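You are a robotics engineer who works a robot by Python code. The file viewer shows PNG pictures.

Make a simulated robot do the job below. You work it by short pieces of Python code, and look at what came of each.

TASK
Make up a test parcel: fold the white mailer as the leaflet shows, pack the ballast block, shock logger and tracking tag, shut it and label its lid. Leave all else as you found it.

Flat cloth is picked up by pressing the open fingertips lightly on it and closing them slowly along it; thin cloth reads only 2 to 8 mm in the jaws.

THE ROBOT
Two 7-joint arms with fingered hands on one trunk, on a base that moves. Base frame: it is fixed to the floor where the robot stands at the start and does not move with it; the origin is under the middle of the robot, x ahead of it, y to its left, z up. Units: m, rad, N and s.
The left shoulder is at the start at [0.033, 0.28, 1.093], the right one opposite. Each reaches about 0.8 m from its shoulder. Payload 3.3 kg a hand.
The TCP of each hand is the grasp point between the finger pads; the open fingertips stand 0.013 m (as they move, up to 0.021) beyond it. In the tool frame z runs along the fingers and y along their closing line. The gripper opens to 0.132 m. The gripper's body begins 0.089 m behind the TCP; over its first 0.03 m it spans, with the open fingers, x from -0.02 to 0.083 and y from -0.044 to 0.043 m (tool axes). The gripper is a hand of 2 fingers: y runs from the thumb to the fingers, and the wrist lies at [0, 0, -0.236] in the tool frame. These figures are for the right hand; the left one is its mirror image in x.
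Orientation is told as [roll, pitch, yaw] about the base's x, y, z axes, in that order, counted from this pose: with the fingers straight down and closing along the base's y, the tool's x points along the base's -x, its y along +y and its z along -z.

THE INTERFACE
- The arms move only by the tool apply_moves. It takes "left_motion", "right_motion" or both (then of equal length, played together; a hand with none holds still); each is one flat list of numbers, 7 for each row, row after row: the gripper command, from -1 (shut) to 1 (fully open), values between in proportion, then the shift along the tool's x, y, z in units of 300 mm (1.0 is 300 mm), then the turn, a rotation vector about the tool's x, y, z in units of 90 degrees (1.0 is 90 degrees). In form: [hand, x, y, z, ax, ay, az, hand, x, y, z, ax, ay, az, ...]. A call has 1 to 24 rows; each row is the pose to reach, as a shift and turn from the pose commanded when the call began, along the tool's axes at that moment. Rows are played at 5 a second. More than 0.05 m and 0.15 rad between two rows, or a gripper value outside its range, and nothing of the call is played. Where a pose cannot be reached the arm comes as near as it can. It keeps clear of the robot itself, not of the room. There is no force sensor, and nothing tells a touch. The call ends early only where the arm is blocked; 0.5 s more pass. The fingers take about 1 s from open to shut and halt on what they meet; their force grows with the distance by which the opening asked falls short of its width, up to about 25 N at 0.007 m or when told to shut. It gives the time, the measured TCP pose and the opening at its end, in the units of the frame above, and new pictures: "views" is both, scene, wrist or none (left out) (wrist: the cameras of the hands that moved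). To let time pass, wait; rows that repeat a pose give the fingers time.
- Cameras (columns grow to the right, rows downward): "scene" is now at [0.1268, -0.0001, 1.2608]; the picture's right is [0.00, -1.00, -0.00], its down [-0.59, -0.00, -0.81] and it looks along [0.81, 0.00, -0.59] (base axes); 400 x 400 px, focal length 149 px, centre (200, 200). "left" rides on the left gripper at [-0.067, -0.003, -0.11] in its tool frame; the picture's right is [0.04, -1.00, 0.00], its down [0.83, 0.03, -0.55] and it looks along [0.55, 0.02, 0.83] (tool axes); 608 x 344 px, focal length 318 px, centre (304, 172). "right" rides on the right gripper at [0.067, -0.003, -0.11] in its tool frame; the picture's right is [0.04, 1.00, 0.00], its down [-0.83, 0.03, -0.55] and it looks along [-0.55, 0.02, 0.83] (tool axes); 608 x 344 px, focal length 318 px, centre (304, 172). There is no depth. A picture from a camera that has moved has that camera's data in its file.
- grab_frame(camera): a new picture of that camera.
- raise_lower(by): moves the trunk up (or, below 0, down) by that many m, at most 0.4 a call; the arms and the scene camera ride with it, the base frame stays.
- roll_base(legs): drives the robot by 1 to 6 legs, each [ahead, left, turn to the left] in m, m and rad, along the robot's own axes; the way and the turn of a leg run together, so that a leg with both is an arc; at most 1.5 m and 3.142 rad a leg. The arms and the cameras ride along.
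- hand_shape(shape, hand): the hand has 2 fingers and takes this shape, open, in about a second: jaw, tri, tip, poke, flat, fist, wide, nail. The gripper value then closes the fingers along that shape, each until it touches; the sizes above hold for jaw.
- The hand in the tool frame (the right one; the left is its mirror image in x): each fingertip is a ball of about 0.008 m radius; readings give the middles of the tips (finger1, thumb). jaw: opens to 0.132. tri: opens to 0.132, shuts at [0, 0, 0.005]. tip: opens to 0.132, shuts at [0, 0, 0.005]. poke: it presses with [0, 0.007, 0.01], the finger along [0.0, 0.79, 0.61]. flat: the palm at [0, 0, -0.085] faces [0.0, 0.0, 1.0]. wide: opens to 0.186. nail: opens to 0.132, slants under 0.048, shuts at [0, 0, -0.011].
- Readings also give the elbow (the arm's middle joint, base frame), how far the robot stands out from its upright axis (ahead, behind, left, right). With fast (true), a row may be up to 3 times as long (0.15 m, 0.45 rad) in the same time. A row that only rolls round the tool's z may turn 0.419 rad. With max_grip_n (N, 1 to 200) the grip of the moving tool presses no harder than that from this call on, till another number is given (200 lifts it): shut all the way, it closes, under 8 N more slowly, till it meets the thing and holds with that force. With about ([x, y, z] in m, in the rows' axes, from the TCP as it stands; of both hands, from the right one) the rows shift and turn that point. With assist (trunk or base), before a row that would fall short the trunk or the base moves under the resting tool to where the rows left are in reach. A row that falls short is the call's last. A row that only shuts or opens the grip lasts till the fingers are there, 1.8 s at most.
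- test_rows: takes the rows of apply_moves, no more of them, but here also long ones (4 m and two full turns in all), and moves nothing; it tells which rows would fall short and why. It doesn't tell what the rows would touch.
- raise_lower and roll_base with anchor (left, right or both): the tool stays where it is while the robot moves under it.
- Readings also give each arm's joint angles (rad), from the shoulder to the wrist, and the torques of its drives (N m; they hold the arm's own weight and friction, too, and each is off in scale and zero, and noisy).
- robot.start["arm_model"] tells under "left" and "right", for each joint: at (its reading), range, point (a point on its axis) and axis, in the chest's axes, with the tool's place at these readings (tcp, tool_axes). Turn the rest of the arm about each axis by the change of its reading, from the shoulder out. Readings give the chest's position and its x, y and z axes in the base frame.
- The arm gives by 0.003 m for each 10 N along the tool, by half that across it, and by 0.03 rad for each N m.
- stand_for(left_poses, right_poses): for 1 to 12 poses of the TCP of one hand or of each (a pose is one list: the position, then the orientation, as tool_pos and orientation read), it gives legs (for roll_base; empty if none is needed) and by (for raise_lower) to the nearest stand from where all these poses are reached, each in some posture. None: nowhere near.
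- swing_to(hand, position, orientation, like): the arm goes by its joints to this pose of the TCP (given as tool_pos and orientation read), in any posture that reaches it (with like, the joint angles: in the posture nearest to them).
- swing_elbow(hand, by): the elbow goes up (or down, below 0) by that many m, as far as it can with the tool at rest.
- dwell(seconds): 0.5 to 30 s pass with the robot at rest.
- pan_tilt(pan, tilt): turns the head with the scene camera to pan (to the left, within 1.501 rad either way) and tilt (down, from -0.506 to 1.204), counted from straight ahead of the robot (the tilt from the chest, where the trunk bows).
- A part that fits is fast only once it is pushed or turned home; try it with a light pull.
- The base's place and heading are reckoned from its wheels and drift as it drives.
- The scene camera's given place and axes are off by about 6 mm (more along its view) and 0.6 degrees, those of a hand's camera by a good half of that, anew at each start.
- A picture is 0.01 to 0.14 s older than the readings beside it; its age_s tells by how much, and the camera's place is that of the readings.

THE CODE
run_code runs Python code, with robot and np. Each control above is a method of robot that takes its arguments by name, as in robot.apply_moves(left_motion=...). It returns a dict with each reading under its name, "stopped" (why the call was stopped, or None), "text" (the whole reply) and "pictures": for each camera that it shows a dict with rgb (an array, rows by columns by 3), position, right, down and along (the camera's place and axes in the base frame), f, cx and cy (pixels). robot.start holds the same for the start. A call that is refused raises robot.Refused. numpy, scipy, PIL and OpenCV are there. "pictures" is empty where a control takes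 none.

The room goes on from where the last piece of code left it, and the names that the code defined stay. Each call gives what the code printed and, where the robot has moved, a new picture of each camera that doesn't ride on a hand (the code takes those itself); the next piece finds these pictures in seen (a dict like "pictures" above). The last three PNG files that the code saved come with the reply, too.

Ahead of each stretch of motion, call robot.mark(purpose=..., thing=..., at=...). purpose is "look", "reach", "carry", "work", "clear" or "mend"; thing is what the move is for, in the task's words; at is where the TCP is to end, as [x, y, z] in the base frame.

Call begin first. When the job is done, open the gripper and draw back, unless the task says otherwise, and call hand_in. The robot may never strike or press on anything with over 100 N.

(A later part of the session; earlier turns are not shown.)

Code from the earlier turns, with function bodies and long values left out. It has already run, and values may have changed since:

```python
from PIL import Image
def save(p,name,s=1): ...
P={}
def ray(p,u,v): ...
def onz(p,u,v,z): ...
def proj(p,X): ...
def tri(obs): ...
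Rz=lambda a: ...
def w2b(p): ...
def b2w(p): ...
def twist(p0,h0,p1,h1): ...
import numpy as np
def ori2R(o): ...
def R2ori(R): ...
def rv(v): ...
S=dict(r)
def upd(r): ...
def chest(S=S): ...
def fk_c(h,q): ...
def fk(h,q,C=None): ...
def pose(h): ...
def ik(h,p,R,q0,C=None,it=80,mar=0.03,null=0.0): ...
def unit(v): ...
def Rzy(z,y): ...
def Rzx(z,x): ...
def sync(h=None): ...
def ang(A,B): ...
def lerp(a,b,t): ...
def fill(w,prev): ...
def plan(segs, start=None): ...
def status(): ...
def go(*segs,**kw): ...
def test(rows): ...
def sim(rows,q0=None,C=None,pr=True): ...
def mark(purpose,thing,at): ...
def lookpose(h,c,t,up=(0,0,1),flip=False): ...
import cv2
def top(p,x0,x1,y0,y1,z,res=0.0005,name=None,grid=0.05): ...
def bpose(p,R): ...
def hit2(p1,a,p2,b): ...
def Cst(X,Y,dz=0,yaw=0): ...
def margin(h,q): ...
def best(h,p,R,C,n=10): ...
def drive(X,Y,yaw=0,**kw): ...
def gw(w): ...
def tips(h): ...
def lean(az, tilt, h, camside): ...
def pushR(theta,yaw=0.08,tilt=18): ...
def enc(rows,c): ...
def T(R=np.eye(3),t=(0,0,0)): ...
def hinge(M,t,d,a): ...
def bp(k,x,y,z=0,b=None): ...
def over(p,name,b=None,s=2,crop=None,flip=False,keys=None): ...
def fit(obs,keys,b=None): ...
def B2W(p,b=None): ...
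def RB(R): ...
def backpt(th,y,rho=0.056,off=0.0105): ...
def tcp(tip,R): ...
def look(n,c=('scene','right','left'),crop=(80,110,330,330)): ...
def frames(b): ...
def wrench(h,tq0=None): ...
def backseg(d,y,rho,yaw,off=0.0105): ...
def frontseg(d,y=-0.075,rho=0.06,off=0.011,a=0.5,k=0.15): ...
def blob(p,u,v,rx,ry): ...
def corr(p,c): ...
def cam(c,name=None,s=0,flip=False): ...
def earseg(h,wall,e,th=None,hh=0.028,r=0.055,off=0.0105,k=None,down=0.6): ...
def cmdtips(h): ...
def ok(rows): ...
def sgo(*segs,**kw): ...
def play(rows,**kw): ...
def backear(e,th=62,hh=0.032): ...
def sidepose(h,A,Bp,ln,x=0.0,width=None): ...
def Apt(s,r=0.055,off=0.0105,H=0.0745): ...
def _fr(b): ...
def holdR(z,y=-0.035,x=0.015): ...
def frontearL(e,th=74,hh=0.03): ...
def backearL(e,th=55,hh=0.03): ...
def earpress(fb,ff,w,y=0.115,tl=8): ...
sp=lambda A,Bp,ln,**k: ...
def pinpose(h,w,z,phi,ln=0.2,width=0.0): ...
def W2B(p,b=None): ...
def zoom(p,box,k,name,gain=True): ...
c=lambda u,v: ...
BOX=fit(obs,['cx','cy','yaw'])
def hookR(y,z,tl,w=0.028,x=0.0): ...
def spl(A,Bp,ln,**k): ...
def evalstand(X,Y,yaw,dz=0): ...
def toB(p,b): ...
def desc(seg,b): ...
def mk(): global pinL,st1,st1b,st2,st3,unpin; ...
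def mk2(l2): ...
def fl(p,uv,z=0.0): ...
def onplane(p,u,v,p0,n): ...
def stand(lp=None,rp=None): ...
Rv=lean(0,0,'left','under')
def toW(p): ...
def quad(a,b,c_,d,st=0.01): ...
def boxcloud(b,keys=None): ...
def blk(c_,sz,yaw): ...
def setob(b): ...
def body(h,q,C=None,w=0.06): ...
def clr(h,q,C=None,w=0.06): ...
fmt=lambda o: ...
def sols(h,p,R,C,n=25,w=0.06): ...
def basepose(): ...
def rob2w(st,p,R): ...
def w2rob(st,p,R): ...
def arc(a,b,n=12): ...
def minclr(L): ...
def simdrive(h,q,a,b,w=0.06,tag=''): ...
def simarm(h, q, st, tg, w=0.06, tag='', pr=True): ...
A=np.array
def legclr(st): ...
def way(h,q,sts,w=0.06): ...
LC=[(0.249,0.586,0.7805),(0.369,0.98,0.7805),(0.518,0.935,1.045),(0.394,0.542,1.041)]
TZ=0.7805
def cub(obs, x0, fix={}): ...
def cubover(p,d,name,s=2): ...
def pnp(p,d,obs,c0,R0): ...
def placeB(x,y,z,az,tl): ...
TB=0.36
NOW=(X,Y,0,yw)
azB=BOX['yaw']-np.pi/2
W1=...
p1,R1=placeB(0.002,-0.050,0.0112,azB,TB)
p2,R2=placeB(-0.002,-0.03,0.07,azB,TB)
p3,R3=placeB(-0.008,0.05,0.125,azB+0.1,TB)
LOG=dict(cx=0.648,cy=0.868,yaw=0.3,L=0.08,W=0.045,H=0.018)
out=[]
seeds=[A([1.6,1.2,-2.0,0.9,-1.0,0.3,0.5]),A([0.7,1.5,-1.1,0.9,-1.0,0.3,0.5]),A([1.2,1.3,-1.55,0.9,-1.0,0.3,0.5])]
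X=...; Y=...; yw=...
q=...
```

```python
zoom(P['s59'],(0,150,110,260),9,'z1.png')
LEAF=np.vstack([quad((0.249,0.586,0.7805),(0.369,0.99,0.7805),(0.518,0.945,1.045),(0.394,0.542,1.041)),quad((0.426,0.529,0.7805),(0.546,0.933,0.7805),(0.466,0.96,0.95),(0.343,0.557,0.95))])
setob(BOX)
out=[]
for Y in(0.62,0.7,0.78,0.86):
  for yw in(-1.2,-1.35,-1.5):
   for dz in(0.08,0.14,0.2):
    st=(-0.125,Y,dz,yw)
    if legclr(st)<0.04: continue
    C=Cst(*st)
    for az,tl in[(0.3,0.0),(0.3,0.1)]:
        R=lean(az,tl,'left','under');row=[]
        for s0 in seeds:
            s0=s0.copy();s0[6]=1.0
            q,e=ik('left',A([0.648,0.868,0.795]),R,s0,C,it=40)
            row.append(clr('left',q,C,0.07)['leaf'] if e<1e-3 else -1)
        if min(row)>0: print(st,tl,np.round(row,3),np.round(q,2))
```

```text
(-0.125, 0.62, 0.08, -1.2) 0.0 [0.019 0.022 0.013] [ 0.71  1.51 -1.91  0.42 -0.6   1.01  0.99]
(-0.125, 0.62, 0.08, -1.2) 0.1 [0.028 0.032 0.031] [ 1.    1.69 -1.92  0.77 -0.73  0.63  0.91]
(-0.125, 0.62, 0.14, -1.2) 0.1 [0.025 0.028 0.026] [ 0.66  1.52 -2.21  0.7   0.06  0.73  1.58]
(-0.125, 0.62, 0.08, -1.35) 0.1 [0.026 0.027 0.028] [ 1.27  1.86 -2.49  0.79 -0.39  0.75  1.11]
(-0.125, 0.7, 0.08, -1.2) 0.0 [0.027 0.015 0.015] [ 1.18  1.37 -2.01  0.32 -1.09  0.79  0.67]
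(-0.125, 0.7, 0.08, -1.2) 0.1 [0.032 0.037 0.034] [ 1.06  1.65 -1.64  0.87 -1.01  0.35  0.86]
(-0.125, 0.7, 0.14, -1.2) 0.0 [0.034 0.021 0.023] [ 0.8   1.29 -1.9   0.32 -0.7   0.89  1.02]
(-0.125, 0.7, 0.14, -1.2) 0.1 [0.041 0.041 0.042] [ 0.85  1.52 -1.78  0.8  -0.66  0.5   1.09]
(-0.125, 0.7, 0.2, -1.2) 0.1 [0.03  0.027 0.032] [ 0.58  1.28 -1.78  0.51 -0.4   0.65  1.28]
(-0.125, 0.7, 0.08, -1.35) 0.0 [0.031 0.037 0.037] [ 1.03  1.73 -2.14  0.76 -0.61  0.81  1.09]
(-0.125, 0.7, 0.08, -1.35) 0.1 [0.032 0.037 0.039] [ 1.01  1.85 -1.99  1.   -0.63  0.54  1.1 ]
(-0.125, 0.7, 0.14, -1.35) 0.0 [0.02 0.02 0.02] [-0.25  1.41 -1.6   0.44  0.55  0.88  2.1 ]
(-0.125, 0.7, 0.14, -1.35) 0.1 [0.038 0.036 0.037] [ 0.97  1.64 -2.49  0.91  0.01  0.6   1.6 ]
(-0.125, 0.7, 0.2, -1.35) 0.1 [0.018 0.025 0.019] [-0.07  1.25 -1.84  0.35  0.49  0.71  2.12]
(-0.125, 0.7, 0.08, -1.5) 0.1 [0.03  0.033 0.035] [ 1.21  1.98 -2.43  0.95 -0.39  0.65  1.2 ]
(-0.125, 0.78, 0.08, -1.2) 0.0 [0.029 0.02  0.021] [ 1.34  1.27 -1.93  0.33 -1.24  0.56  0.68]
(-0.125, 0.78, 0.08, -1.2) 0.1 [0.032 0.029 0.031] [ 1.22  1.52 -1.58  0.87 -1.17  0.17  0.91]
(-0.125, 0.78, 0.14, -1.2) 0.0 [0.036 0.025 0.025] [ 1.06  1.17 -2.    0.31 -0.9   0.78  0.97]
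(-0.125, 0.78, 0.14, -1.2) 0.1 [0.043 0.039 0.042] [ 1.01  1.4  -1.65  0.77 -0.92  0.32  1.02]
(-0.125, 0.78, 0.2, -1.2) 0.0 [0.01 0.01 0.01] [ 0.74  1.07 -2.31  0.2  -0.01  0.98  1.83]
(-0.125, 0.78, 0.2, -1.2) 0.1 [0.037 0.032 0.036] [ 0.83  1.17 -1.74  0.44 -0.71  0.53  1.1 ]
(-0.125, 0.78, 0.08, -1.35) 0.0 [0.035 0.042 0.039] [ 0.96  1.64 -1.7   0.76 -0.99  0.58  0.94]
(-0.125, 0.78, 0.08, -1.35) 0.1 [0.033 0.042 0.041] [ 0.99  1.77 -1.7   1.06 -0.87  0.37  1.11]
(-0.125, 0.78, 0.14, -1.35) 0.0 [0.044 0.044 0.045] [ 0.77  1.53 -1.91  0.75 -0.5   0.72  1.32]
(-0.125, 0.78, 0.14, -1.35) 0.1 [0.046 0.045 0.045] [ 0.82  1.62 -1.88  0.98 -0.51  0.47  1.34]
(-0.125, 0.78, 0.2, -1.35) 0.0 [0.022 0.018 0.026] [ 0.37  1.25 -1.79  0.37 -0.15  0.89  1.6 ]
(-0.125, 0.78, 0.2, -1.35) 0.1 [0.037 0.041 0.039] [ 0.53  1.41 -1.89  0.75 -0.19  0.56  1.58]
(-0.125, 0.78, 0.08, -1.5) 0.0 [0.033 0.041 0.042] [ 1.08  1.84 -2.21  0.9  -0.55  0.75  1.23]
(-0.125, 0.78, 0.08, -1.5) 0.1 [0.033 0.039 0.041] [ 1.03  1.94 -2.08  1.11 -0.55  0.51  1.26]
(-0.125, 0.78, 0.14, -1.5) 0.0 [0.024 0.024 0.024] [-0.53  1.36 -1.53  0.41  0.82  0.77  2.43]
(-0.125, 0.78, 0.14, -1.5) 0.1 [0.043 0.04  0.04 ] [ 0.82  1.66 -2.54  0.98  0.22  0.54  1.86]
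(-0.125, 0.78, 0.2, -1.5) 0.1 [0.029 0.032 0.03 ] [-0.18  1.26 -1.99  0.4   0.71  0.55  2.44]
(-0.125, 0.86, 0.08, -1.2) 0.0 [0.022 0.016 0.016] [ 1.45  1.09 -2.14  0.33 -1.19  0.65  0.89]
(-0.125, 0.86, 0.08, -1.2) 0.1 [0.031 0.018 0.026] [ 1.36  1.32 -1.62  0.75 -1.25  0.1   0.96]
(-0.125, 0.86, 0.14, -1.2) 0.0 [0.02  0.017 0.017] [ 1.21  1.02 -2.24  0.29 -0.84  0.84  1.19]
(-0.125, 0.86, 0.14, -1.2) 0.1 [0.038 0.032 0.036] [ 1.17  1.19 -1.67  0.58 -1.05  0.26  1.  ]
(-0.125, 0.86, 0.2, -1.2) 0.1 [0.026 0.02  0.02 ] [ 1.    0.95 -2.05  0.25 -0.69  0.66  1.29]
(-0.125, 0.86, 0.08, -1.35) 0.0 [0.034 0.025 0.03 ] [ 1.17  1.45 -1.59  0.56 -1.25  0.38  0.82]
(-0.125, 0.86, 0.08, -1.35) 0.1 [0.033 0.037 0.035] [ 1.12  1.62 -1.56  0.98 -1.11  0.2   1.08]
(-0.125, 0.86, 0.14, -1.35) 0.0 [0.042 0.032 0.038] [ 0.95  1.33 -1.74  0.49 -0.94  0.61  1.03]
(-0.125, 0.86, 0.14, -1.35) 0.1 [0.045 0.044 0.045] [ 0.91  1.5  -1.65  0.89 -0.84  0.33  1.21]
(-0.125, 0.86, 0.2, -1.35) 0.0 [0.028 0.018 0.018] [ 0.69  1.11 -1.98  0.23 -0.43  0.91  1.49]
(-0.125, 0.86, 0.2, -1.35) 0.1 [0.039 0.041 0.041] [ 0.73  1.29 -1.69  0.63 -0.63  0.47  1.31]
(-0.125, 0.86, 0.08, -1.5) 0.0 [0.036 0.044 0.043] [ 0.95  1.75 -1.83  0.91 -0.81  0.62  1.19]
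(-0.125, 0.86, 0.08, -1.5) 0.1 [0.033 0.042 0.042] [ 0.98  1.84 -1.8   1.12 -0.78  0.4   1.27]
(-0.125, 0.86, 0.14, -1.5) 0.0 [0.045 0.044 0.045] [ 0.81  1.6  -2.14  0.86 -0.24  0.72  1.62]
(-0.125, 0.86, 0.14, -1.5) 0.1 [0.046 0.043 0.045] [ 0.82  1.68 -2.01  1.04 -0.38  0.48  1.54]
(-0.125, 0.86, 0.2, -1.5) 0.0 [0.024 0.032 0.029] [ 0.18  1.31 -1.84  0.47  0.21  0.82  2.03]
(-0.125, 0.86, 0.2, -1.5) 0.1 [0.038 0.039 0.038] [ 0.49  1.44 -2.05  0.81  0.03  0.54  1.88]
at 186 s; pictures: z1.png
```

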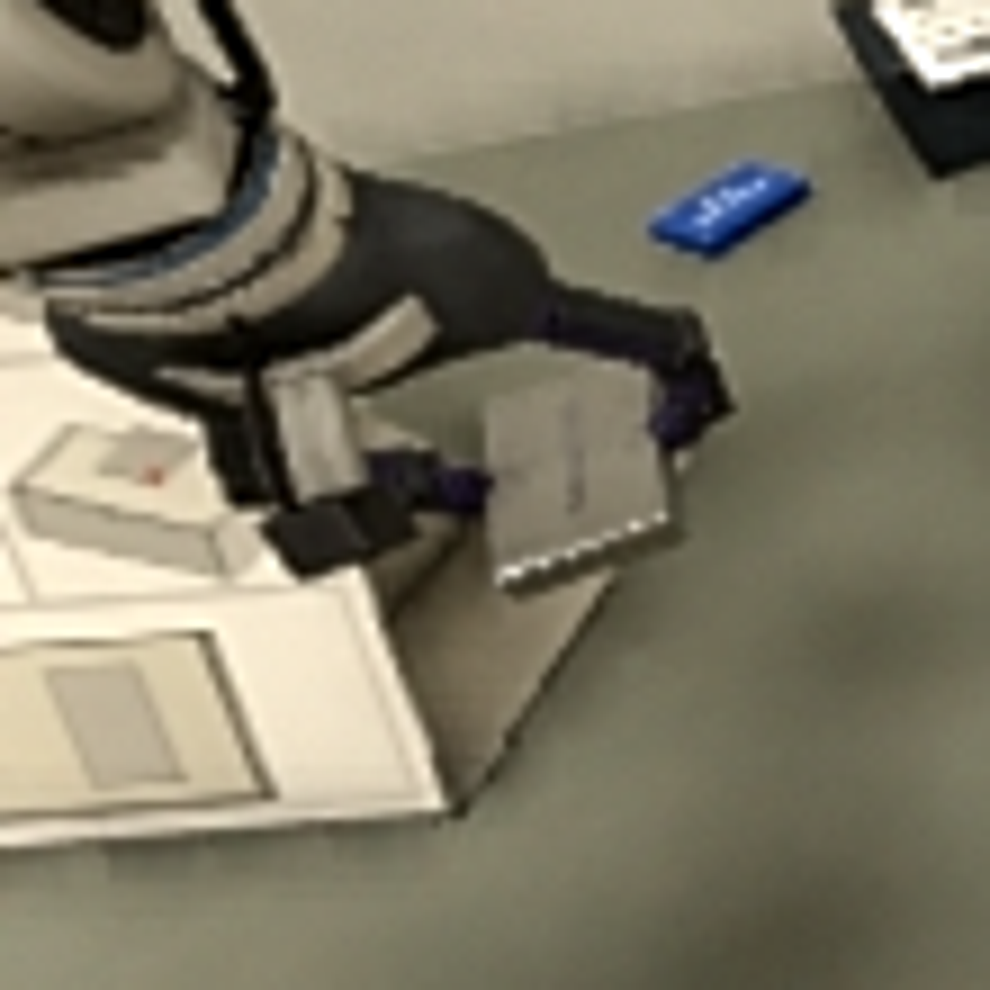

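```python
DZ=0.14
N2=(NOW[0],NOW[1],DZ,NOW[3]);q0=A(S['left_joint angles'])
for T2 in[(-0.125,0.80,DZ,-1.35),(-0.125,0.84,DZ,-1.4)]:
  for px,tlt in[(0.50,0.7),(0.56,0.9),(0.42,0.6)]:
    pT,RT=rob2w(N2,*w2rob(T2,A([px,0.80,1.14]),lean(0.0,tlt,'left','under')))
    q=simarm('left',q0,N2,[(A([0.10,0.42,1.12]),lean(-0.7,0.45,'left','under')),(A([0.13,0.62,1.14]),lean(0.1,0.5,'left','under')),(pT,RT)],tag='out '+str(np.round(pT,2)))
    print('   way',fmt(way('left',q,[N2,T2])))
    for w_ in[(A([0.66,0.85,1.12]),lean(0.2,0.85,'left','under')),(A([0.665,0.865,1.03]),lean(0.3,0.5,'left','under')),(A([0.655,0.868,0.90]),lean(0.3,0.2,'left','under')),(A([0.648,0.868,0.795]),lean(0.3,0.1,'left','under'))]:
        q=simarm('left',q,T2,[w_],w=0.07,tag='     ')
```

```text
out [0.06 0.77 1.14] rows 20 err 0.197 mar 0.03 box 0.046 leaf 0.213 disp 0.492 wall 0.602 table 0.344 q [ 2.94  0.39 -2.54  2.48 -1.44  0.63  2.71] elb [-0.04  0.56  1.49]
   way box 0.282 leaf 0.100 disp 0.413 wall 0.400 table 0.382 leg 0.123
      rows 9 err 0.350 mar 0.03 box 0.364 leaf 0.100 disp 0.411 wall 0.393 table 0.382 q [ 2.94  0.32 -2.54  2.48 -1.44  0.66  2.88] elb [0.25 0.75 1.5 ]
      rows 10 err 0.376 mar 0.03 box 0.358 leaf 0.078 disp 0.397 wall 0.394 table 0.382 q [ 2.94  0.58 -2.54  2.48 -1.44  0.62  2.9 ] elb [0.32 0.77 1.47]
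      rows 11 err 0.415 mar 0.03 box 0.347 leaf 0.060 disp 0.376 wall 0.341 table 0.370 q [ 2.94  0.87 -2.54  2.48 -1.44  0.54  2.84] elb [0.38 0.8  1.42]
      rows 12 err 0.464 mar 0.03 box 0.334 leaf 0.057 disp 0.368 wall 0.315 table 0.358 q [ 2.94  1.03 -2.54  2.48 -1.44  0.49  2.81] elb [0.41 0.82 1.39]
out [0.09 0.82 1.14] rows 20 err 0.245 mar 0.03 box 0.046 leaf 0.213 disp 0.492 wall 0.602 table 0.344 q [ 2.94  0.29 -2.54  2.48 -1.44  0.6   2.75] elb [-0.05  0.53  1.5 ]
   way box 0.277 leaf 0.115 disp 0.418 wall 0.393 table 0.382 leg 0.123
      rows 9 err 0.350 mar 0.03 box 0.364 leaf 0.111 disp 0.415 wall 0.393 table 0.382 q [ 2.94  0.32 -2.54  2.48 -1.44  0.66  2.88] elb [0.25 0.75 1.5 ]
      rows 10 err 0.376 mar 0.03 box 0.358 leaf 0.078 disp 0.397 wall 0.394 table 0.382 q [ 2.94  0.58 -2.54  2.48 -1.44  0.62  2.9 ] elb [0.32 0.77 1.47]
      rows 11 err 0.415 mar 0.03 box 0.347 leaf 0.060 disp 0.376 wall 0.341 table 0.370 q [ 2.94  0.87 -2.54  2.48 -1.44  0.54  2.84] elb [0.38 0.8  1.42]
      rows 12 err 0.464 mar 0.03 box 0.334 leaf 0.057 disp 0.368 wall 0.315 table 0.358 q [ 2.94  1.03 -2.54  2.48 -1.44  0.49  2.81] elb [0.41 0.82 1.39]
out [0.01 0.71 1.14] rows 20 err 0.151 mar 0.03 box 0.046 leaf 0.213 disp 0.492 wall 0.602 table 0.344 q [ 2.94  0.45 -2.54  2.48 -1.44  0.7   2.68] elb [-0.04  0.57  1.49]
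   way box 0.286 leaf 0.096 disp 0.418 wall 0.409 table 0.382 leg 0.123
      rows 9 err 0.350 mar 0.03 box 0.364 leaf 0.095 disp 0.414 wall 0.393 table 0.382 q [ 2.94  0.32 -2.54  2.48 -1.44  0.66  2.88] elb [0.25 0.75 1.5 ]
      rows 10 err 0.376 mar 0.03 box 0.358 leaf 0.078 disp 0.397 wall 0.394 table 0.382 q [ 2.94  0.58 -2.54  2.48 -1.44  0.62  2.9 ] elb [0.32 0.77 1.47]
      rows 11 err 0.415 mar 0.03 box 0.347 leaf 0.060 disp 0.376 wall 0.341 table 0.370 q [ 2.94  0.87 -2.54  2.48 -1.44  0.54  2.84] elb [0.38 0.8  1.42]
      rows 12 err 0.464 mar 0.03 box 0.334 leaf 0.057 disp 0.368 wall 0.315 table 0.358 q [ 2.94  1.03 -2.54  2.48 -1.44  0.49  2.81] elb [0.41 0.82 1.39]
out [0.06 0.77 1.14] rows 20 err 0.190 mar 0.03 box 0.046 leaf 0.213 disp 0.492 wall 0.602 table 0.344 q [ 2.94  0.39 -2.54  2.48 -1.44  0.63  2.75] elb [-0.04  0.56  1.49]
   way box 0.280 leaf 0.107 disp 0.426 wall 0.408 table 0.382 leg 0.111
      rows 9 err 0.348 mar 0.03 box 0.381 leaf 0.107 disp 0.424 wall 0.402 table 0.382 q [ 2.94  0.31 -2.54  2.48 -1.44  0.67  2.92] elb [0.25 0.77 1.5 ]
      rows 10 err 0.373 mar 0.03 box 0.374 leaf 0.087 disp 0.411 wall 0.403 table 0.382 q [ 2.94  0.58 -2.54  2.48 -1.44  0.63  2.95] elb [0.32 0.79 1.47]
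      rows 11 err 0.413 mar 0.03 box 0.359 leaf 0.071 disp 0.391 wall 0.341 table 0.370 q [ 2.94  0.87 -2.54  2.48 -1.44  0.55  2.89] elb [0.38 0.81 1.42]
      rows 12 err 0.461 mar 0.03 box 0.346 leaf 0.068 disp 0.383 wall 0.314 table 0.358 q [ 2.94  1.03 -2.54  2.48 -1.44  0.49  2.86] elb [0.41 0.83 1.39]
out [0.1  0.82 1.14] rows 21 err 0.241 mar 0.03 box 0.046 leaf 0.213 disp 0.492 wall 0.602 table 0.344 q [ 2.94  0.29 -2.54  2.48 -1.44  0.61  2.79] elb [-0.05  0.53  1.5 ]
   way box 0.276 leaf 0.121 disp 0.432 wall 0.402 table 0.382 leg 0.111
      rows 9 err 0.348 mar 0.03 box 0.381 leaf 0.118 disp 0.429 wall 0.402 table 0.382 q [ 2.94  0.31 -2.54  2.48 -1.44  0.67  2.92] elb [0.25 0.77 1.5 ]
      rows 10 err 0.373 mar 0.03 box 0.374 leaf 0.087 disp 0.411 wall 0.403 table 0.382 q [ 2.94  0.58 -2.54  2.48 -1.44  0.63  2.95] elb [0.32 0.79 1.47]
      rows 11 err 0.413 mar 0.03 box 0.359 leaf 0.071 disp 0.391 wall 0.341 table 0.370 q [ 2.94  0.87 -2.54  2.48 -1.44  0.55  2.89] elb [0.38 0.81 1.42]
      rows 12 err 0.461 mar 0.03 box 0.346 leaf 0.068 disp 0.383 wall 0.314 table 0.358 q [ 2.94  1.03 -2.54  2.48 -1.44  0.49  2.86] elb [0.41 0.83 1.39]
out [0.02 0.7  1.14] rows 20 err 0.138 mar 0.03 box 0.046 leaf 0.213 disp 0.492 wall 0.602 table 0.344 q [ 2.94  0.45 -2.54  2.48 -1.44  0.69  2.72] elb [-0.04  0.57  1.49]
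   way box 0.285 leaf 0.103 disp 0.429 wall 0.416 table 0.382 leg 0.111
      rows 9 err 0.348 mar 0.03 box 0.381 leaf 0.103 disp 0.426 wall 0.402 table 0.382 q [ 2.94  0.31 -2.54  2.48 -1.44  0.67  2.92] elb [0.25 0.77 1.5 ]
      rows 10 err 0.373 mar 0.03 box 0.374 leaf 0.087 disp 0.411 wall 0.403 table 0.382 q [ 2.94  0.58 -2.54  2.48 -1.44  0.63  2.95] elb [0.32 0.79 1.47]
      rows 11 err 0.413 mar 0.03 box 0.359 leaf 0.071 disp 0.391 wall 0.341 table 0.370 q [ 2.94  0.87 -2.54  2.48 -1.44  0.55  2.89] elb [0.38 0.81 1.42]
      rows 12 err 0.461 mar 0.03 box 0.346 leaf 0.068 disp 0.383 wall 0.314 table 0.358 q [ 2.94  1.03 -2.54  2.48 -1.44  0.49  2.86] elb [0.41 0.83 1.39]
at 186 s; pictures: none, as the robot has not moved
```

```python
LU=lambda az,tl: lean(az,tl,'left','under')
for T2 in[(-0.125,0.80,DZ,-1.35),(-0.125,0.76,DZ,-1.3)]:
  for hp in[(0.10,0.33,0.91),(0.22,0.43,0.87),(0.28,0.43,0.84)]:
    print(T2,hp)
    tg=[(A([0.10,0.33,0.91]),LU(-1.1,0.3))]+([(A([0.19,0.42,0.88]),LU(-0.7,0.25)),(A(hp),LU(-0.5,0.25))] if hp[0]>0.2 else [])
    q=simarm('left',q0,NOW,tg,tag='  out')
    print('   way',fmt(way('left',q,[N2,T2])),np.round(fk('left',q,Cst(*T2))[0],2))
    tg=[(A([0.24,0.41,0.98]),LU(-1.3,0.25))] if hp[0]<0.2 else []
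    for w_ in tg+[(A([0.48,0.43,0.95]),LU(-0.9,0.25)),(A([0.60,0.58,0.93]),LU(-0.4,0.2)),(A([0.65,0.76,0.91]),LU(0.1,0.15)),(A([0.648,0.865,0.86]),LU(0.3,0.1)),(A([0.648,0.868,0.795]),LU(0.3,0.1))]:
        q=simarm('left',q,T2,[w_],w=0.07,tag='     ')
```

```text
(-0.125, 0.8, 0.14, -1.35) (0.1, 0.33, 0.91)
  out rows 4 err 0.000 mar 0.15 box 0.036 leaf 0.260 disp 0.463 wall 0.622 table 0.197 q [ 2.38  0.78 -2.01  2.36 -1.07  0.21  0.9 ] elb [0.07 0.61 1.24]
   way box 0.081 leaf 0.175 disp 0.441 wall 0.345 table 0.340 leg 0.123 [0.17 0.51 1.05]
      rows 6 err 0.000 mar 0.21 box 0.080 leaf 0.131 disp 0.333 wall 0.348 table 0.275 q [ 2.12  0.58 -2.15  1.85 -1.1   0.07  1.28] elb [0.34 0.63 1.34]
      rows 7 err 0.000 mar 0.21 box 0.089 leaf 0.015 disp 0.122 wall 0.253 table 0.244 q [ 2.06  0.86 -2.36  1.3  -1.03  0.19  0.9 ] elb [0.4  0.68 1.3 ]
      rows 5 err 0.000 mar 0.10 box 0.279 leaf 0.023 disp 0.115 wall 0.154 table 0.229 q [ 2.16  1.2  -2.47  1.19 -1.14  0.16  0.93] elb [0.44 0.77 1.28]
      rows 5 err 0.000 mar 0.03 box 0.449 leaf 0.073 disp 0.153 wall 0.109 table 0.210 q [ 2.47  1.62 -2.42  0.99 -1.44 -0.13  0.82] elb [0.44 0.87 1.22]
      rows 3 err 0.000 mar 0.03 box 0.498 leaf 0.079 disp 0.293 wall 0.101 table 0.161 q [ 2.32  1.82 -2.23  0.8  -1.39 -0.19  0.67] elb [0.43 0.92 1.19]
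      rows 2 err 0.000 mar 0.03 box 0.498 leaf 0.021 disp 0.351 wall 0.102 table 0.096 q [ 2.89  1.94 -2.54  0.51 -1.28 -0.43  0.35] elb [0.43 0.89 1.14]
(-0.125, 0.8, 0.14, -1.35) (0.22, 0.43, 0.87)
  out rows 10 err 0.000 mar 0.15 box 0.036 leaf 0.106 disp 0.355 wall 0.533 table 0.165 q [ 2.3   0.93 -2.2   2.   -1.19  0.12  0.91] elb [0.07 0.65 1.2 ]
   way box 0.081 leaf 0.052 disp 0.284 wall 0.314 table 0.305 leg 0.123 [0.32 0.47 1.01]
      rows 5 err 0.000 mar 0.25 box 0.173 leaf 0.007 disp 0.122 wall 0.253 table 0.244 q [ 2.04  0.87 -2.31  1.3  -1.06  0.17  0.88] elb [0.4  0.68 1.3 ]
      rows 5 err 0.000 mar 0.16 box 0.279 leaf 0.023 disp 0.115 wall 0.154 table 0.229 q [ 2.14  1.21 -2.41  1.18 -1.17  0.14  0.92] elb [0.44 0.77 1.27]
      rows 5 err 0.000 mar 0.03 box 0.449 leaf 0.073 disp 0.153 wall 0.109 table 0.210 q [ 2.42  1.62 -2.37  0.99 -1.43 -0.13  0.83] elb [0.44 0.87 1.22]
      rows 3 err 0.000 mar 0.03 box 0.498 leaf 0.079 disp 0.293 wall 0.101 table 0.161 q [ 2.31  1.82 -2.23  0.8  -1.39 -0.18  0.67] elb [0.43 0.92 1.19]
      rows 2 err 0.000 mar 0.03 box 0.498 leaf 0.021 disp 0.351 wall 0.101 table 0.096 q [ 2.89  1.94 -2.54  0.51 -1.28 -0.43  0.34] elb [0.43 0.89 1.14]
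(-0.125, 0.8, 0.14, -1.35) (0.28, 0.43, 0.84)
  out rows 11 err 0.000 mar 0.15 box 0.036 leaf 0.077 disp 0.295 wall 0.473 table 0.135 q [ 2.15  0.84 -2.24  1.68 -1.08  0.15  0.71] elb [0.09 0.62 1.18]
   way box 0.090 leaf 0.047 disp 0.235 wall 0.324 table 0.275 leg 0.123 [0.35 0.42 0.98]
      rows 4 err 0.000 mar 0.27 box 0.165 leaf 0.012 disp 0.122 wall 0.253 table 0.244 q [ 2.04  0.88 -2.3   1.29 -1.07  0.17  0.88] elb [0.4  0.68 1.29]
      rows 5 err 0.000 mar 0.17 box 0.279 leaf 0.023 disp 0.115 wall 0.154 table 0.229 q [ 2.13  1.21 -2.39  1.18 -1.17  0.13  0.91] elb [0.44 0.77 1.27]
      rows 5 err 0.000 mar 0.03 box 0.449 leaf 0.073 disp 0.153 wall 0.109 table 0.210 q [ 2.4   1.62 -2.36  0.99 -1.43 -0.13  0.83] elb [0.44 0.87 1.22]
      rows 3 err 0.000 mar 0.03 box 0.498 leaf 0.079 disp 0.293 wall 0.101 table 0.161 q [ 2.31  1.82 -2.23  0.8  -1.39 -0.18  0.67] elb [0.43 0.92 1.19]
      rows 2 err 0.000 mar 0.03 box 0.498 leaf 0.021 disp 0.351 wall 0.101 table 0.096 q [ 2.89  1.94 -2.54  0.51 -1.28 -0.43  0.34] elb [0.43 0.89 1.14]
(-0.125, 0.76, 0.14, -1.3) (0.1, 0.33, 0.91)
  out rows 4 err 0.000 mar 0.15 box 0.036 leaf 0.260 disp 0.463 wall 0.622 table 0.197 q [ 2.38  0.78 -2.01  2.36 -1.07  0.21  0.9 ] elb [0.07 0.61 1.24]
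   way box 0.081 leaf 0.170 disp 0.425 wall 0.340 table 0.340 leg 0.123 [0.18 0.48 1.05]
      rows 6 err 0.000 mar 0.20 box 0.080 leaf 0.131 disp 0.333 wall 0.343 table 0.275 q [ 2.14  0.59 -2.14  1.98 -1.11  0.04  1.34] elb [0.35 0.62 1.34]
      rows 7 err 0.000 mar 0.21 box 0.089 leaf 0.015 disp 0.122 wall 0.253 table 0.245 q [ 2.1   0.91 -2.35  1.43 -1.05  0.14  0.91] elb [0.41 0.68 1.3 ]
      rows 5 err 0.000 mar 0.10 box 0.279 leaf 0.023 disp 0.115 wall 0.154 table 0.229 q [ 2.21  1.24 -2.47  1.27 -1.16  0.11  0.91] elb [0.44 0.77 1.27]
      rows 5 err 0.000 mar 0.03 box 0.449 leaf 0.073 disp 0.153 wall 0.109 table 0.210 q [ 2.34  1.64 -2.28  1.   -1.44 -0.14  0.77] elb [0.44 0.87 1.22]
      rows 3 err 0.000 mar 0.03 box 0.473 leaf 0.081 disp 0.293 wall 0.101 table 0.161 q [ 2.3   1.79 -2.26  0.77 -1.36 -0.13  0.61] elb [0.43 0.9  1.19]
      rows 2 err 0.001 mar 0.03 box 0.473 leaf 0.021 disp 0.351 wall 0.102 table 0.096 q [ 2.94  1.93 -2.54  0.45 -1.26 -0.45  0.23] elb [0.42 0.88 1.14]
(-0.125, 0.76, 0.14, -1.3) (0.22, 0.43, 0.87)
  out rows 10 err 0.000 mar 0.15 box 0.036 leaf 0.106 disp 0.355 wall 0.533 table 0.165 q [ 2.3   0.93 -2.2   2.   -1.19  0.12  0.91] elb [0.07 0.65 1.2 ]
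   way box 0.081 leaf 0.059 disp 0.269 wall 0.311 table 0.305 leg 0.123 [0.33 0.45 1.01]
      rows 4 err 0.000 mar 0.26 box 0.173 leaf 0.010 disp 0.122 wall 0.253 table 0.244 q [ 2.08  0.92 -2.31  1.43 -1.07  0.12  0.9 ] elb [0.41 0.68 1.3 ]
      rows 5 err 0.000 mar 0.15 box 0.279 leaf 0.023 disp 0.115 wall 0.154 table 0.229 q [ 2.18  1.25 -2.41  1.26 -1.18  0.1   0.9 ] elb [0.44 0.77 1.27]
      rows 5 err 0.000 mar 0.03 box 0.449 leaf 0.073 disp 0.153 wall 0.109 table 0.210 q [ 2.34  1.64 -2.28  1.   -1.44 -0.14  0.77] elb [0.44 0.87 1.22]
      rows 3 err 0.000 mar 0.03 box 0.473 leaf 0.081 disp 0.293 wall 0.101 table 0.161 q [ 2.3   1.79 -2.26  0.77 -1.36 -0.13  0.61] elb [0.43 0.9  1.19]
      rows 2 err 0.001 mar 0.03 box 0.473 leaf 0.021 disp 0.351 wall 0.102 table 0.096 q [ 2.94  1.93 -2.54  0.45 -1.26 -0.45  0.23] elb [0.42 0.88 1.14]
(-0.125, 0.76, 0.14, -1.3) (0.28, 0.43, 0.84)
  out rows 11 err 0.000 mar 0.15 box 0.036 leaf 0.077 disp 0.295 wall 0.473 table 0.135 q [ 2.15  0.84 -2.24  1.68 -1.08  0.15  0.71] elb [0.09 0.62 1.18]
   way box 0.090 leaf 0.046 disp 0.220 wall 0.319 table 0.275 leg 0.123 [0.37 0.4  0.98]
      rows 4 err 0.000 mar 0.27 box 0.168 leaf 0.017 disp 0.122 wall 0.253 table 0.245 q [ 2.07  0.92 -2.29  1.42 -1.08  0.12  0.89] elb [0.41 0.68 1.3 ]
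      rows 5 err 0.000 mar 0.17 box 0.279 leaf 0.023 disp 0.115 wall 0.154 table 0.229 q [ 2.17  1.25 -2.4   1.26 -1.19  0.09  0.89] elb [0.44 0.77 1.27]
      rows 5 err 0.000 mar 0.03 box 0.449 leaf 0.073 disp 0.153 wall 0.109 table 0.210 q [ 2.34  1.64 -2.28  1.   -1.44 -0.14  0.77] elb [0.44 0.87 1.22]
      rows 3 err 0.000 mar 0.03 box 0.473 leaf 0.081 disp 0.293 wall 0.101 table 0.161 q [ 2.3   1.79 -2.26  0.77 -1.36 -0.13  0.61] elb [0.43 0.9  1.19]
      rows 2 err 0.001 mar 0.03 box 0.473 leaf 0.021 disp 0.351 wall 0.102 table 0.096 q [ 2.94  1.93 -2.54  0.45 -1.26 -0.45  0.23] elb [0.42 0.88 1.14]
at 186 s; pictures: none, as the robot has not moved
```

```python
def nullsweep(h,q,C,sg,n=40,st=0.06):
    p,R=fk(h,q,C)[:2];out=[];prev=None
    for i in range(n):
        pp,RR,pts,axs=fk(h,q,C);J=np.vstack([np.cross(axs,pp-pts).T,0.25*axs.T]);v=np.linalg.svd(J)[2][-1]
        if prev is None: v=v*np.sign(v[0])*sg
        elif v@prev<0: v=-v
        prev=v;q2,e=ik(h,p,R,q+v*st,C)
        if e>1e-3 or margin(h,q2)<0.031 and i>3: break
        q=q2;out.append(q)
    return out
for T2 in[(-0.12,0.80,DZ,-1.35),(-0.12,0.74,0.12,-1.3)]:
    q=simarm('left',q0,NOW,[(A([0.10,0.33,0.91]),LU(-1.1,0.3))],pr=False)
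    print(T2)
    for w_ in[(A([0.25,0.39,1.0]),LU(-1.3,0.25)),(A([0.47,0.38,0.98]),LU(-0.9,0.25)),(A([0.61,0.52,0.96]),LU(-0.4,0.25)),(A([0.655,0.76,0.93]),LU(0.1,0.22))]:
        q=simarm('left',q,T2,[w_],w=0.07,tag='     ')
    C=Cst(*T2)
    for qq in [q]+nullsweep('left',q,C,-1)[3::5]:
        print(np.round(qq,2),'elb z %.3f'%fk('left',qq,C)[2][3][2],end='')
        simarm('left',qq,T2,[(A([0.648,0.865,0.86]),LU(0.3,0.15)),(A([0.648,0.868,0.795]),LU(0.3,0.12))],w=0.07)
```

```text
(-0.12, 0.8, 0.14, -1.35)
      rows 6 err 0.000 mar 0.23 box 0.062 leaf 0.141 disp 0.332 wall 0.344 table 0.295 q [ 2.15  0.54 -2.14  1.73 -1.12  0.15  1.21] elb [0.34 0.63 1.35]
      rows 6 err 0.000 mar 0.21 box 0.074 leaf 0.069 disp 0.149 wall 0.263 table 0.274 q [ 2.03  0.66 -2.36  1.05 -1.07  0.34  0.88] elb [0.37 0.64 1.31]
      rows 5 err 0.000 mar 0.12 box 0.257 leaf 0.055 disp 0.109 wall 0.144 table 0.254 q [ 2.08  0.99 -2.45  1.   -1.13  0.26  0.97] elb [0.43 0.72 1.29]
      rows 7 err 0.000 mar 0.03 box 0.414 leaf 0.078 disp 0.122 wall 0.112 table 0.227 q [ 1.36  1.67 -1.36  1.19 -1.4  -0.13  0.97] elb [0.45 0.89 1.24]
[ 1.36  1.67 -1.36  1.19 -1.4  -0.13  0.97] elb z 1.239 rows 6 err 0.000 mar 0.16 box 0.497 leaf 0.047 disp 0.289 wall 0.105 table 0.096 q [ 1.25  1.64 -2.14  1.04 -0.66  0.34  1.27] elb [0.45 0.89 1.22]
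[ 1.17  1.68 -1.22  1.21 -1.37 -0.1   0.99] elb z 1.244 rows 6 err 0.000 mar 0.20 box 0.497 leaf 0.047 disp 0.289 wall 0.105 table 0.096 q [ 1.06  1.64 -1.99  1.05 -0.63  0.35  1.29] elb [0.45 0.89 1.22]
[ 0.94  1.7  -1.04  1.22 -1.33 -0.06  1.01] elb z 1.252 rows 6 err 0.000 mar 0.26 box 0.497 leaf 0.047 disp 0.289 wall 0.105 table 0.096 q [ 0.86  1.64 -1.82  1.05 -0.6   0.36  1.32] elb [0.45 0.89 1.22]
[ 0.7   1.72 -0.88  1.25 -1.27 -0.    1.05] elb z 1.261 rows 6 err 0.000 mar 0.33 box 0.497 leaf 0.047 disp 0.289 wall 0.105 table 0.096 q [ 0.69  1.64 -1.67  1.06 -0.57  0.37  1.35] elb [0.45 0.89 1.22]
[ 0.47  1.76 -0.76  1.28 -1.19  0.07  1.11] elb z 1.275 rows 6 err 0.000 mar 0.41 box 0.497 leaf 0.047 disp 0.289 wall 0.105 table 0.096 q [ 0.54  1.64 -1.55  1.07 -0.55  0.38  1.37] elb [0.45 0.89 1.22]
[ 0.25  1.83 -0.69  1.32 -1.06  0.16  1.19] elb z 1.292 rows 6 err 0.000 mar 0.51 box 0.497 leaf 0.046 disp 0.289 wall 0.105 table 0.096 q [ 0.42  1.64 -1.45  1.07 -0.53  0.38  1.38] elb [0.45 0.89 1.23]
[ 0.06  1.91 -0.68  1.36 -0.9   0.25  1.29] elb z 1.312 rows 6 err 0.000 mar 0.63 box 0.497 leaf 0.046 disp 0.289 wall 0.105 table 0.096 q [ 0.28  1.64 -1.33  1.08 -0.5   0.39  1.41] elb [0.45 0.88 1.23]
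[-0.1   1.99 -0.71  1.4  -0.71  0.33  1.41] elb z 1.331 rows 6 err 0.000 mar 0.61 box 0.497 leaf 0.046 disp 0.289 wall 0.105 table 0.096 q [ 0.1   1.65 -1.19  1.08 -0.46  0.4   1.44] elb [0.45 0.88 1.23]
[-0.24  2.08 -0.76  1.44 -0.51  0.38  1.54] elb z 1.345 rows 6 err 0.000 mar 0.54 box 0.497 leaf 0.046 disp 0.289 wall 0.105 table 0.096 q [-0.11  1.66 -1.03  1.09 -0.41  0.41  1.48] elb [0.45 0.88 1.23]
(-0.12, 0.74, 0.12, -1.3)
      rows 6 err 0.000 mar 0.20 box 0.062 leaf 0.145 disp 0.332 wall 0.338 table 0.295 q [ 2.24  0.6  -2.11  1.97 -1.16  0.15  1.32] elb [0.36 0.61 1.35]
      rows 6 err 0.000 mar 0.23 box 0.074 leaf 0.069 disp 0.149 wall 0.263 table 0.274 q [ 2.17  0.78 -2.33  1.34 -1.13  0.25  0.93] elb [0.4  0.64 1.31]
      rows 5 err 0.000 mar 0.10 box 0.257 leaf 0.055 disp 0.109 wall 0.144 table 0.255 q [ 2.26  1.11 -2.47  1.19 -1.21  0.17  0.94] elb [0.44 0.72 1.28]
      rows 7 err 0.032 mar 0.03 box 0.414 leaf 0.084 disp 0.122 wall 0.082 table 0.218 q [ 2.51  1.51 -2.54  0.8  -1.44 -0.03  0.68] elb [0.45 0.82 1.22]
[ 2.51  1.51 -2.54  0.8  -1.44 -0.03  0.68] elb z 1.225 rows 6 err 0.008 mar 0.03 box 0.446 leaf 0.037 disp 0.272 wall 0.081 table 0.096 q [ 2.13  1.81 -2.47  0.86 -1.09  0.1   0.75] elb [0.43 0.89 1.17]
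[ 2.49  1.51 -2.52  0.8  -1.44 -0.03  0.67] elb z 1.225 rows 6 err 0.007 mar 0.03 box 0.446 leaf 0.037 disp 0.272 wall 0.081 table 0.096 q [ 2.13  1.81 -2.47  0.86 -1.09  0.1   0.75] elb [0.43 0.89 1.17]
at 186 s; pictures: none, as the robot has not moved
```

```python
mark('reach','shock logger',[0.648,0.868,0.795])
sgo(dict(left=(A([0.10,0.33,0.91]),LU(-1.1,0.3),gw(0.07))))
r_=upd(robot.raise_lower(by=DZ));print(r_['stopped'],r_['chest position'],r_['chest axes'],r_['stands out']);sync();status()
print(chest(),Cst(*N2))
cam('right','r62',2)
for pt in[(0.66,0.87,1.0),(0.68,0.87,1.05),(0.64,0.87,0.95)]:
    print(pt,end=' ');stand(lp=[(np.array(pt),Rv)])
```

```text
None [0.3511, 0.8642, 1.2347] [[0.2048, -0.9786, -0.0195], [0.9788, 0.2048, 0.0003], [0.0037, -0.0191, 0.9998]] [0.395, 0.307, 0.536, 0.566]
left p [0.0994 0.3311 1.0482] err [0. 0. 0.] aerr 0.000 w 0.0696 q [1.922, 0.82, -1.468, 2.323, -1.463, 0.18, 0.852] tq [10.33, -0.63, 5.69, -0.52, 0.03, -0.13, 0.08]
right p [-0.1102 -0.1244  1.1083] err [0. 0. 0.] aerr 0.000 w 0.0284 q [2.281, 0.944, -1.77, 2.042, -1.457, 0.63, -0.367] tq [7.7, -4.52, 4.38, -3.17, 0.22, 0.06, 0.06]
(array([[ 0.9215,  0.3881,  0.0178],
       [-0.388 ,  0.9216, -0.0078],
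       [-0.0195,  0.0003,  0.9998]]), array([-0.3009,  0.2579,  1.2347])) (array([[ 0.9194,  0.3885,  0.0617],
       [-0.3876,  0.9214, -0.026 ],
       [-0.0669,  0.    ,  0.9978]]), array([-0.2895,  0.2552,  1.2332]))
(0.66, 0.87, 1.0) stand [-0.1415  0.8445] -1.45 by 0.0 [[-0.075, 0.6, 0.0], [0.0, 0.0, -1.047]]
(0.68, 0.87, 1.05) legs: None
by: None
(0.64, 0.87, 0.95) stand [-0.0913  0.5788] -0.93 by -0.2 [[0.075, 0.375, 0.0], [0.0, 0.0, -0.524]]
at 191 s; pictures: scene, right.png
```

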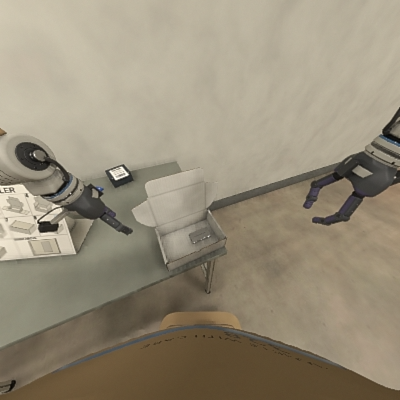

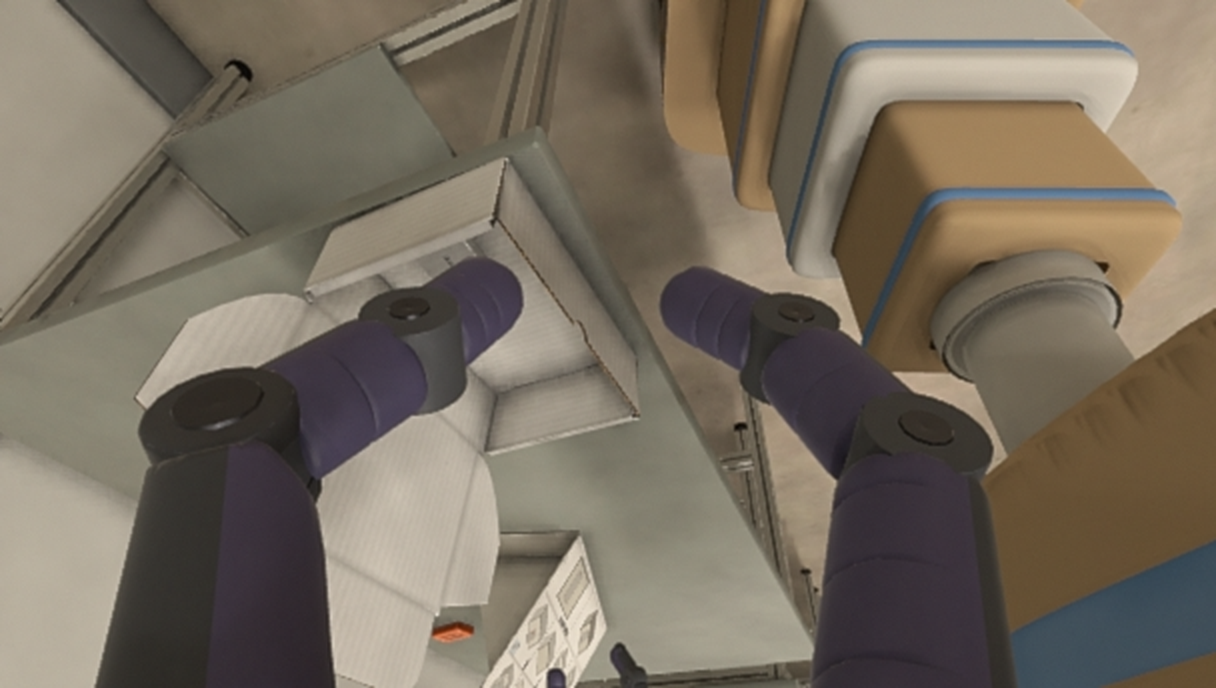

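```python
r=P['r62'];ST=(NOW[0],NOW[1],0,NOW[3])
def rp(uv,z): return w2rob(ST,onz(r,uv[0]/2,uv[1]/2,z),np.eye(3))[0]
for nm,fr,fl_,rr in[('tan top',(922,192),(860,368),(1185,198)),('white top',(838,44),(783,275),(1140,50)),('tan2 top',(770,-5),(733,205),None)]:
    for z in np.arange(0.4,0.95,0.005):
        a,b_=rp(fr,z),rp(fl_,z)
        if abs(a[1]+b_[1])<0.004: print(nm,'z %.3f'%z,a,b_,rp(rr,z) if rr else None)
zoom(r,(205,300,250,330),16,'z1.png')
print(onz(r,226,315,0.795))
```

```text
tan top z 0.810 [ 0.1085 -0.101   0.81  ] [0.0938 0.099  0.81  ] [-0.0825 -0.0972  0.81  ]
white top z 0.640 [ 0.1385 -0.1325  0.64  ] [0.1307 0.1348 0.64  ] [-0.1224 -0.1286  0.64  ]
tan2 top z 0.515 [ 0.176  -0.1266  0.515 ] [0.1754 0.1272 0.515 ] None
[0.6465 0.8753 0.795 ]
at 191 s; pictures: z1.png
```

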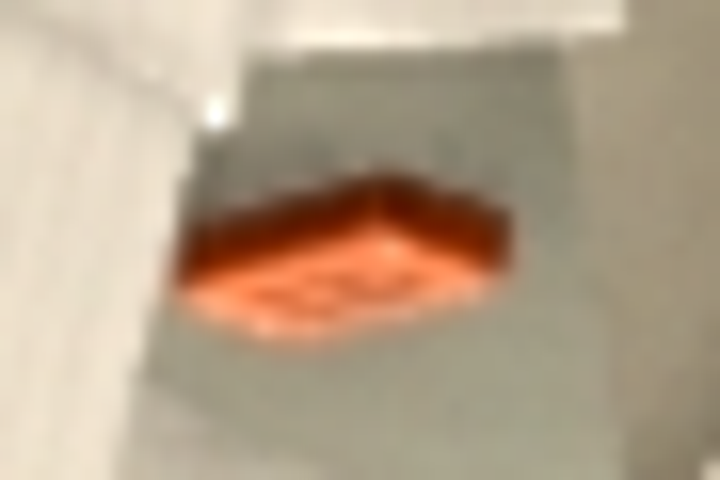

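```python
z=lambda u,v:(205+u/16,300+v/16)
LOG=cub([(r,1,(-1,-1,0),z(385,168)),(r,1,(-1,-1,1),z(388,232)),(r,1,(1,-1,1),z(172,287)),(r,1,(-1,1,1),z(513,272)),(r,1,(-1,1,0),z(513,212)),(r,1,(1,1,1),z(295,347))],list(LOG.values()))
def Cst(X,Y,dz=0,yaw=0):
    k=min(max(dz/0.14,0),1)
    return Rz(yaw)@rv([0,0.067-0.0475*k,0]),np.array([X,Y,1.0932+dz+0.0015*k])+Rz(yaw)@np.array([0.0188-0.0115*k,0,0])
def colclr(st):
    X,Y,dz,yw=st;return 0.009-max(X+(Rz(yw)@[a,b,0])[0] for a in(0.088,-0.073) for b in(0.088,-0.088))-0.012
def way(h,q,sts,w=0.06):
    pts=sum([arc(a,b,12) for a,b in zip(sts[:-1],sts[1:])],[])
    o=minclr([clr(h,q,Cst(*s_),w) for s_ in pts]);o['leg']=min(legclr(s_) for s_ in pts);o['col']=min(colclr(s_) for s_ in pts);return o
q0=A(S['left_joint angles'])
for T2 in[(-0.13,0.83,DZ,-1.48),(-0.135,0.80,DZ,-1.42)]:
    print(T2,fmt(way('left',q0,[N2,T2])),fk('left',q0,Cst(*T2))[0],'| R',fmt(way('right',A(S['right_joint angles']),[N2,T2])));q=q0
    for w_ in[(A([0.25,0.41,1.02]),LU(-1.4,0.27)),(A([0.47,0.39,0.99]),LU(-0.9,0.25)),(A([0.61,0.53,0.96]),LU(-0.4,0.25)),(A([0.655,0.77,0.93]),LU(0.1,0.22)),(A([0.648,0.87,0.86]),LU(0.3,0.15)),(A([0.648,0.872,0.795]),LU(0.3,0.12))]:
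        q=simarm('left',q,T2,[w_],w=0.07,tag='     ')
```

```text
{'cx': 0.665, 'cy': 0.9045, 'yaw': 0.2845, 'L': 0.0806, 'W': 0.0413, 'H': 0.0147} [ 0.4  0.1 -0.4 -0.  -0.2  0.5 -0.2  0.1  0.3  0.1  0.1 -0.7]
(-0.13, 0.83, 0.14, -1.48) box 0.084 leaf 0.214 disp 0.482 wall 0.357 table 0.339 leg 0.123 col 0.031 [0.1228 0.5065 1.0499] | R box 0.296 leaf 0.697 disp 0.868 wall 0.840 table 1.000 leg 0.123 col 0.031
      rows 6 err 0.000 mar 0.03 box 0.089 leaf 0.134 disp 0.340 wall 0.349 table 0.313 q [ 1.95  0.82 -1.78  1.78 -1.43  0.02  1.03] elb [0.36 0.64 1.31]
      rows 6 err 0.000 mar 0.04 box 0.094 leaf 0.064 disp 0.156 wall 0.263 table 0.285 q [ 1.87  0.85 -1.97  0.89 -1.33  0.12  0.63] elb [0.37 0.64 1.28]
      rows 6 err 0.000 mar 0.12 box 0.255 leaf 0.052 disp 0.113 wall 0.144 table 0.254 q [ 1.87  1.17 -2.01  0.8  -1.32  0.04  0.72] elb [0.42 0.72 1.26]
      rows 7 err 0.001 mar 0.03 box 0.420 leaf 0.075 disp 0.129 wall 0.112 table 0.227 q [ 0.85  1.83 -1.22  1.21 -1.17  0.1   1.06] elb [0.44 0.89 1.27]
      rows 4 err 0.000 mar 0.40 box 0.509 leaf 0.073 disp 0.298 wall 0.110 table 0.160 q [ 0.96  1.87 -1.81  1.17 -0.77  0.32  1.26] elb [0.43 0.91 1.26]
      rows 2 err 0.000 mar 0.31 box 0.509 leaf 0.041 disp 0.355 wall 0.105 table 0.096 q [ 1.05  1.68 -2.26  1.01 -0.41  0.46  1.47] elb [0.44 0.88 1.22]
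(-0.135, 0.8, 0.14, -1.42) box 0.084 leaf 0.207 disp 0.467 wall 0.352 table 0.339 leg 0.123 col 0.032 [0.1367 0.4922 1.0499] | R box 0.296 leaf 0.688 disp 0.868 wall 0.840 table 1.000 leg 0.123 col 0.032
      rows 6 err 0.000 mar 0.03 box 0.089 leaf 0.134 disp 0.340 wall 0.347 table 0.313 q [ 1.95  0.81 -1.77  1.84 -1.44  0.02  1.05] elb [0.37 0.64 1.31]
      rows 6 err 0.000 mar 0.03 box 0.094 leaf 0.064 disp 0.156 wall 0.263 table 0.285 q [ 1.87  0.85 -1.95  0.97 -1.34  0.1   0.65] elb [0.38 0.65 1.28]
      rows 6 err 0.000 mar 0.12 box 0.255 leaf 0.052 disp 0.113 wall 0.144 table 0.254 q [ 1.86  1.15 -2.    0.84 -1.32  0.04  0.71] elb [0.42 0.72 1.26]
      rows 7 err 0.000 mar 0.03 box 0.420 leaf 0.075 disp 0.129 wall 0.112 table 0.227 q [ 1.61  1.74 -1.61  1.06 -1.41 -0.16  0.83] elb [0.43 0.88 1.23]
      rows 4 err 0.000 mar 0.12 box 0.497 leaf 0.073 disp 0.298 wall 0.110 table 0.160 q [ 1.62  1.85 -2.    0.97 -1.13  0.1   0.89] elb [0.42 0.92 1.22]
      rows 2 err 0.000 mar 0.03 box 0.497 leaf 0.039 disp 0.355 wall 0.105 table 0.096 q [ 1.44  1.65 -2.54  0.92 -0.53  0.47  1.33] elb [0.43 0.87 1.21]
at 191 s; pictures: none, as the robot has not moved
```

```python
T2=(-0.13,0.83,DZ,-1.48)
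drive(T2[0],T2[1],T2[3]);status()
def lines(p,name,s=2,extra=[]):
    im=cv2.resize(p['rgb'],None,fx=s,fy=s,interpolation=cv2.INTER_CUBIC)
    Ls=[LC+[LC[0]],[(0.009,1.355,TZ),(0.009,-0.007,TZ),(0.78,-0.007,TZ),(0.78,1.355,TZ)]]+extra
    for pl in Ls:
        for a,b in zip(pl[:-1],pl[1:]):
            seg=np.linspace(a,b,40);okk=(seg-p['position'])@p['along']>0.03;uv=proj(p,seg[okk])*s
            if len(uv)>1: cv2.polylines(im,[np.int32(np.clip(uv,-5000,5000))],False,(255,0,0),1,cv2.LINE_AA)
    Image.fromarray(im).save(name)
lines(cam('scene','s63'),'scene.png',3);lines(cam('left','l63'),'left.png');lines(cam('right','r63'),'right.png')
```

```text
base [-0.1323  0.836   0.    ] -1.4720000000000002 None {'cut short': 'leg 1'}
left p [0.1209 0.5107 1.0488] err [0. 0. 0.] aerr 0.000 w 0.0696 q [1.923, 0.82, -1.468, 2.323, -1.463, 0.182, 0.853] tq [10.26, -0.31, 5.43, -0.78, 0.11, -0.22, 0.0]
right p [-0.3784  0.4789  1.1088] err [0. 0. 0.] aerr 0.000 w 0.0284 q [2.281, 0.944, -1.768, 2.044, -1.457, 0.632, -0.363] tq [7.52, -4.4, 4.16, -2.96, 0.29, -0.02, 0.04]
at 195 s; pictures: scene, scene.png, left.png, right.png
```

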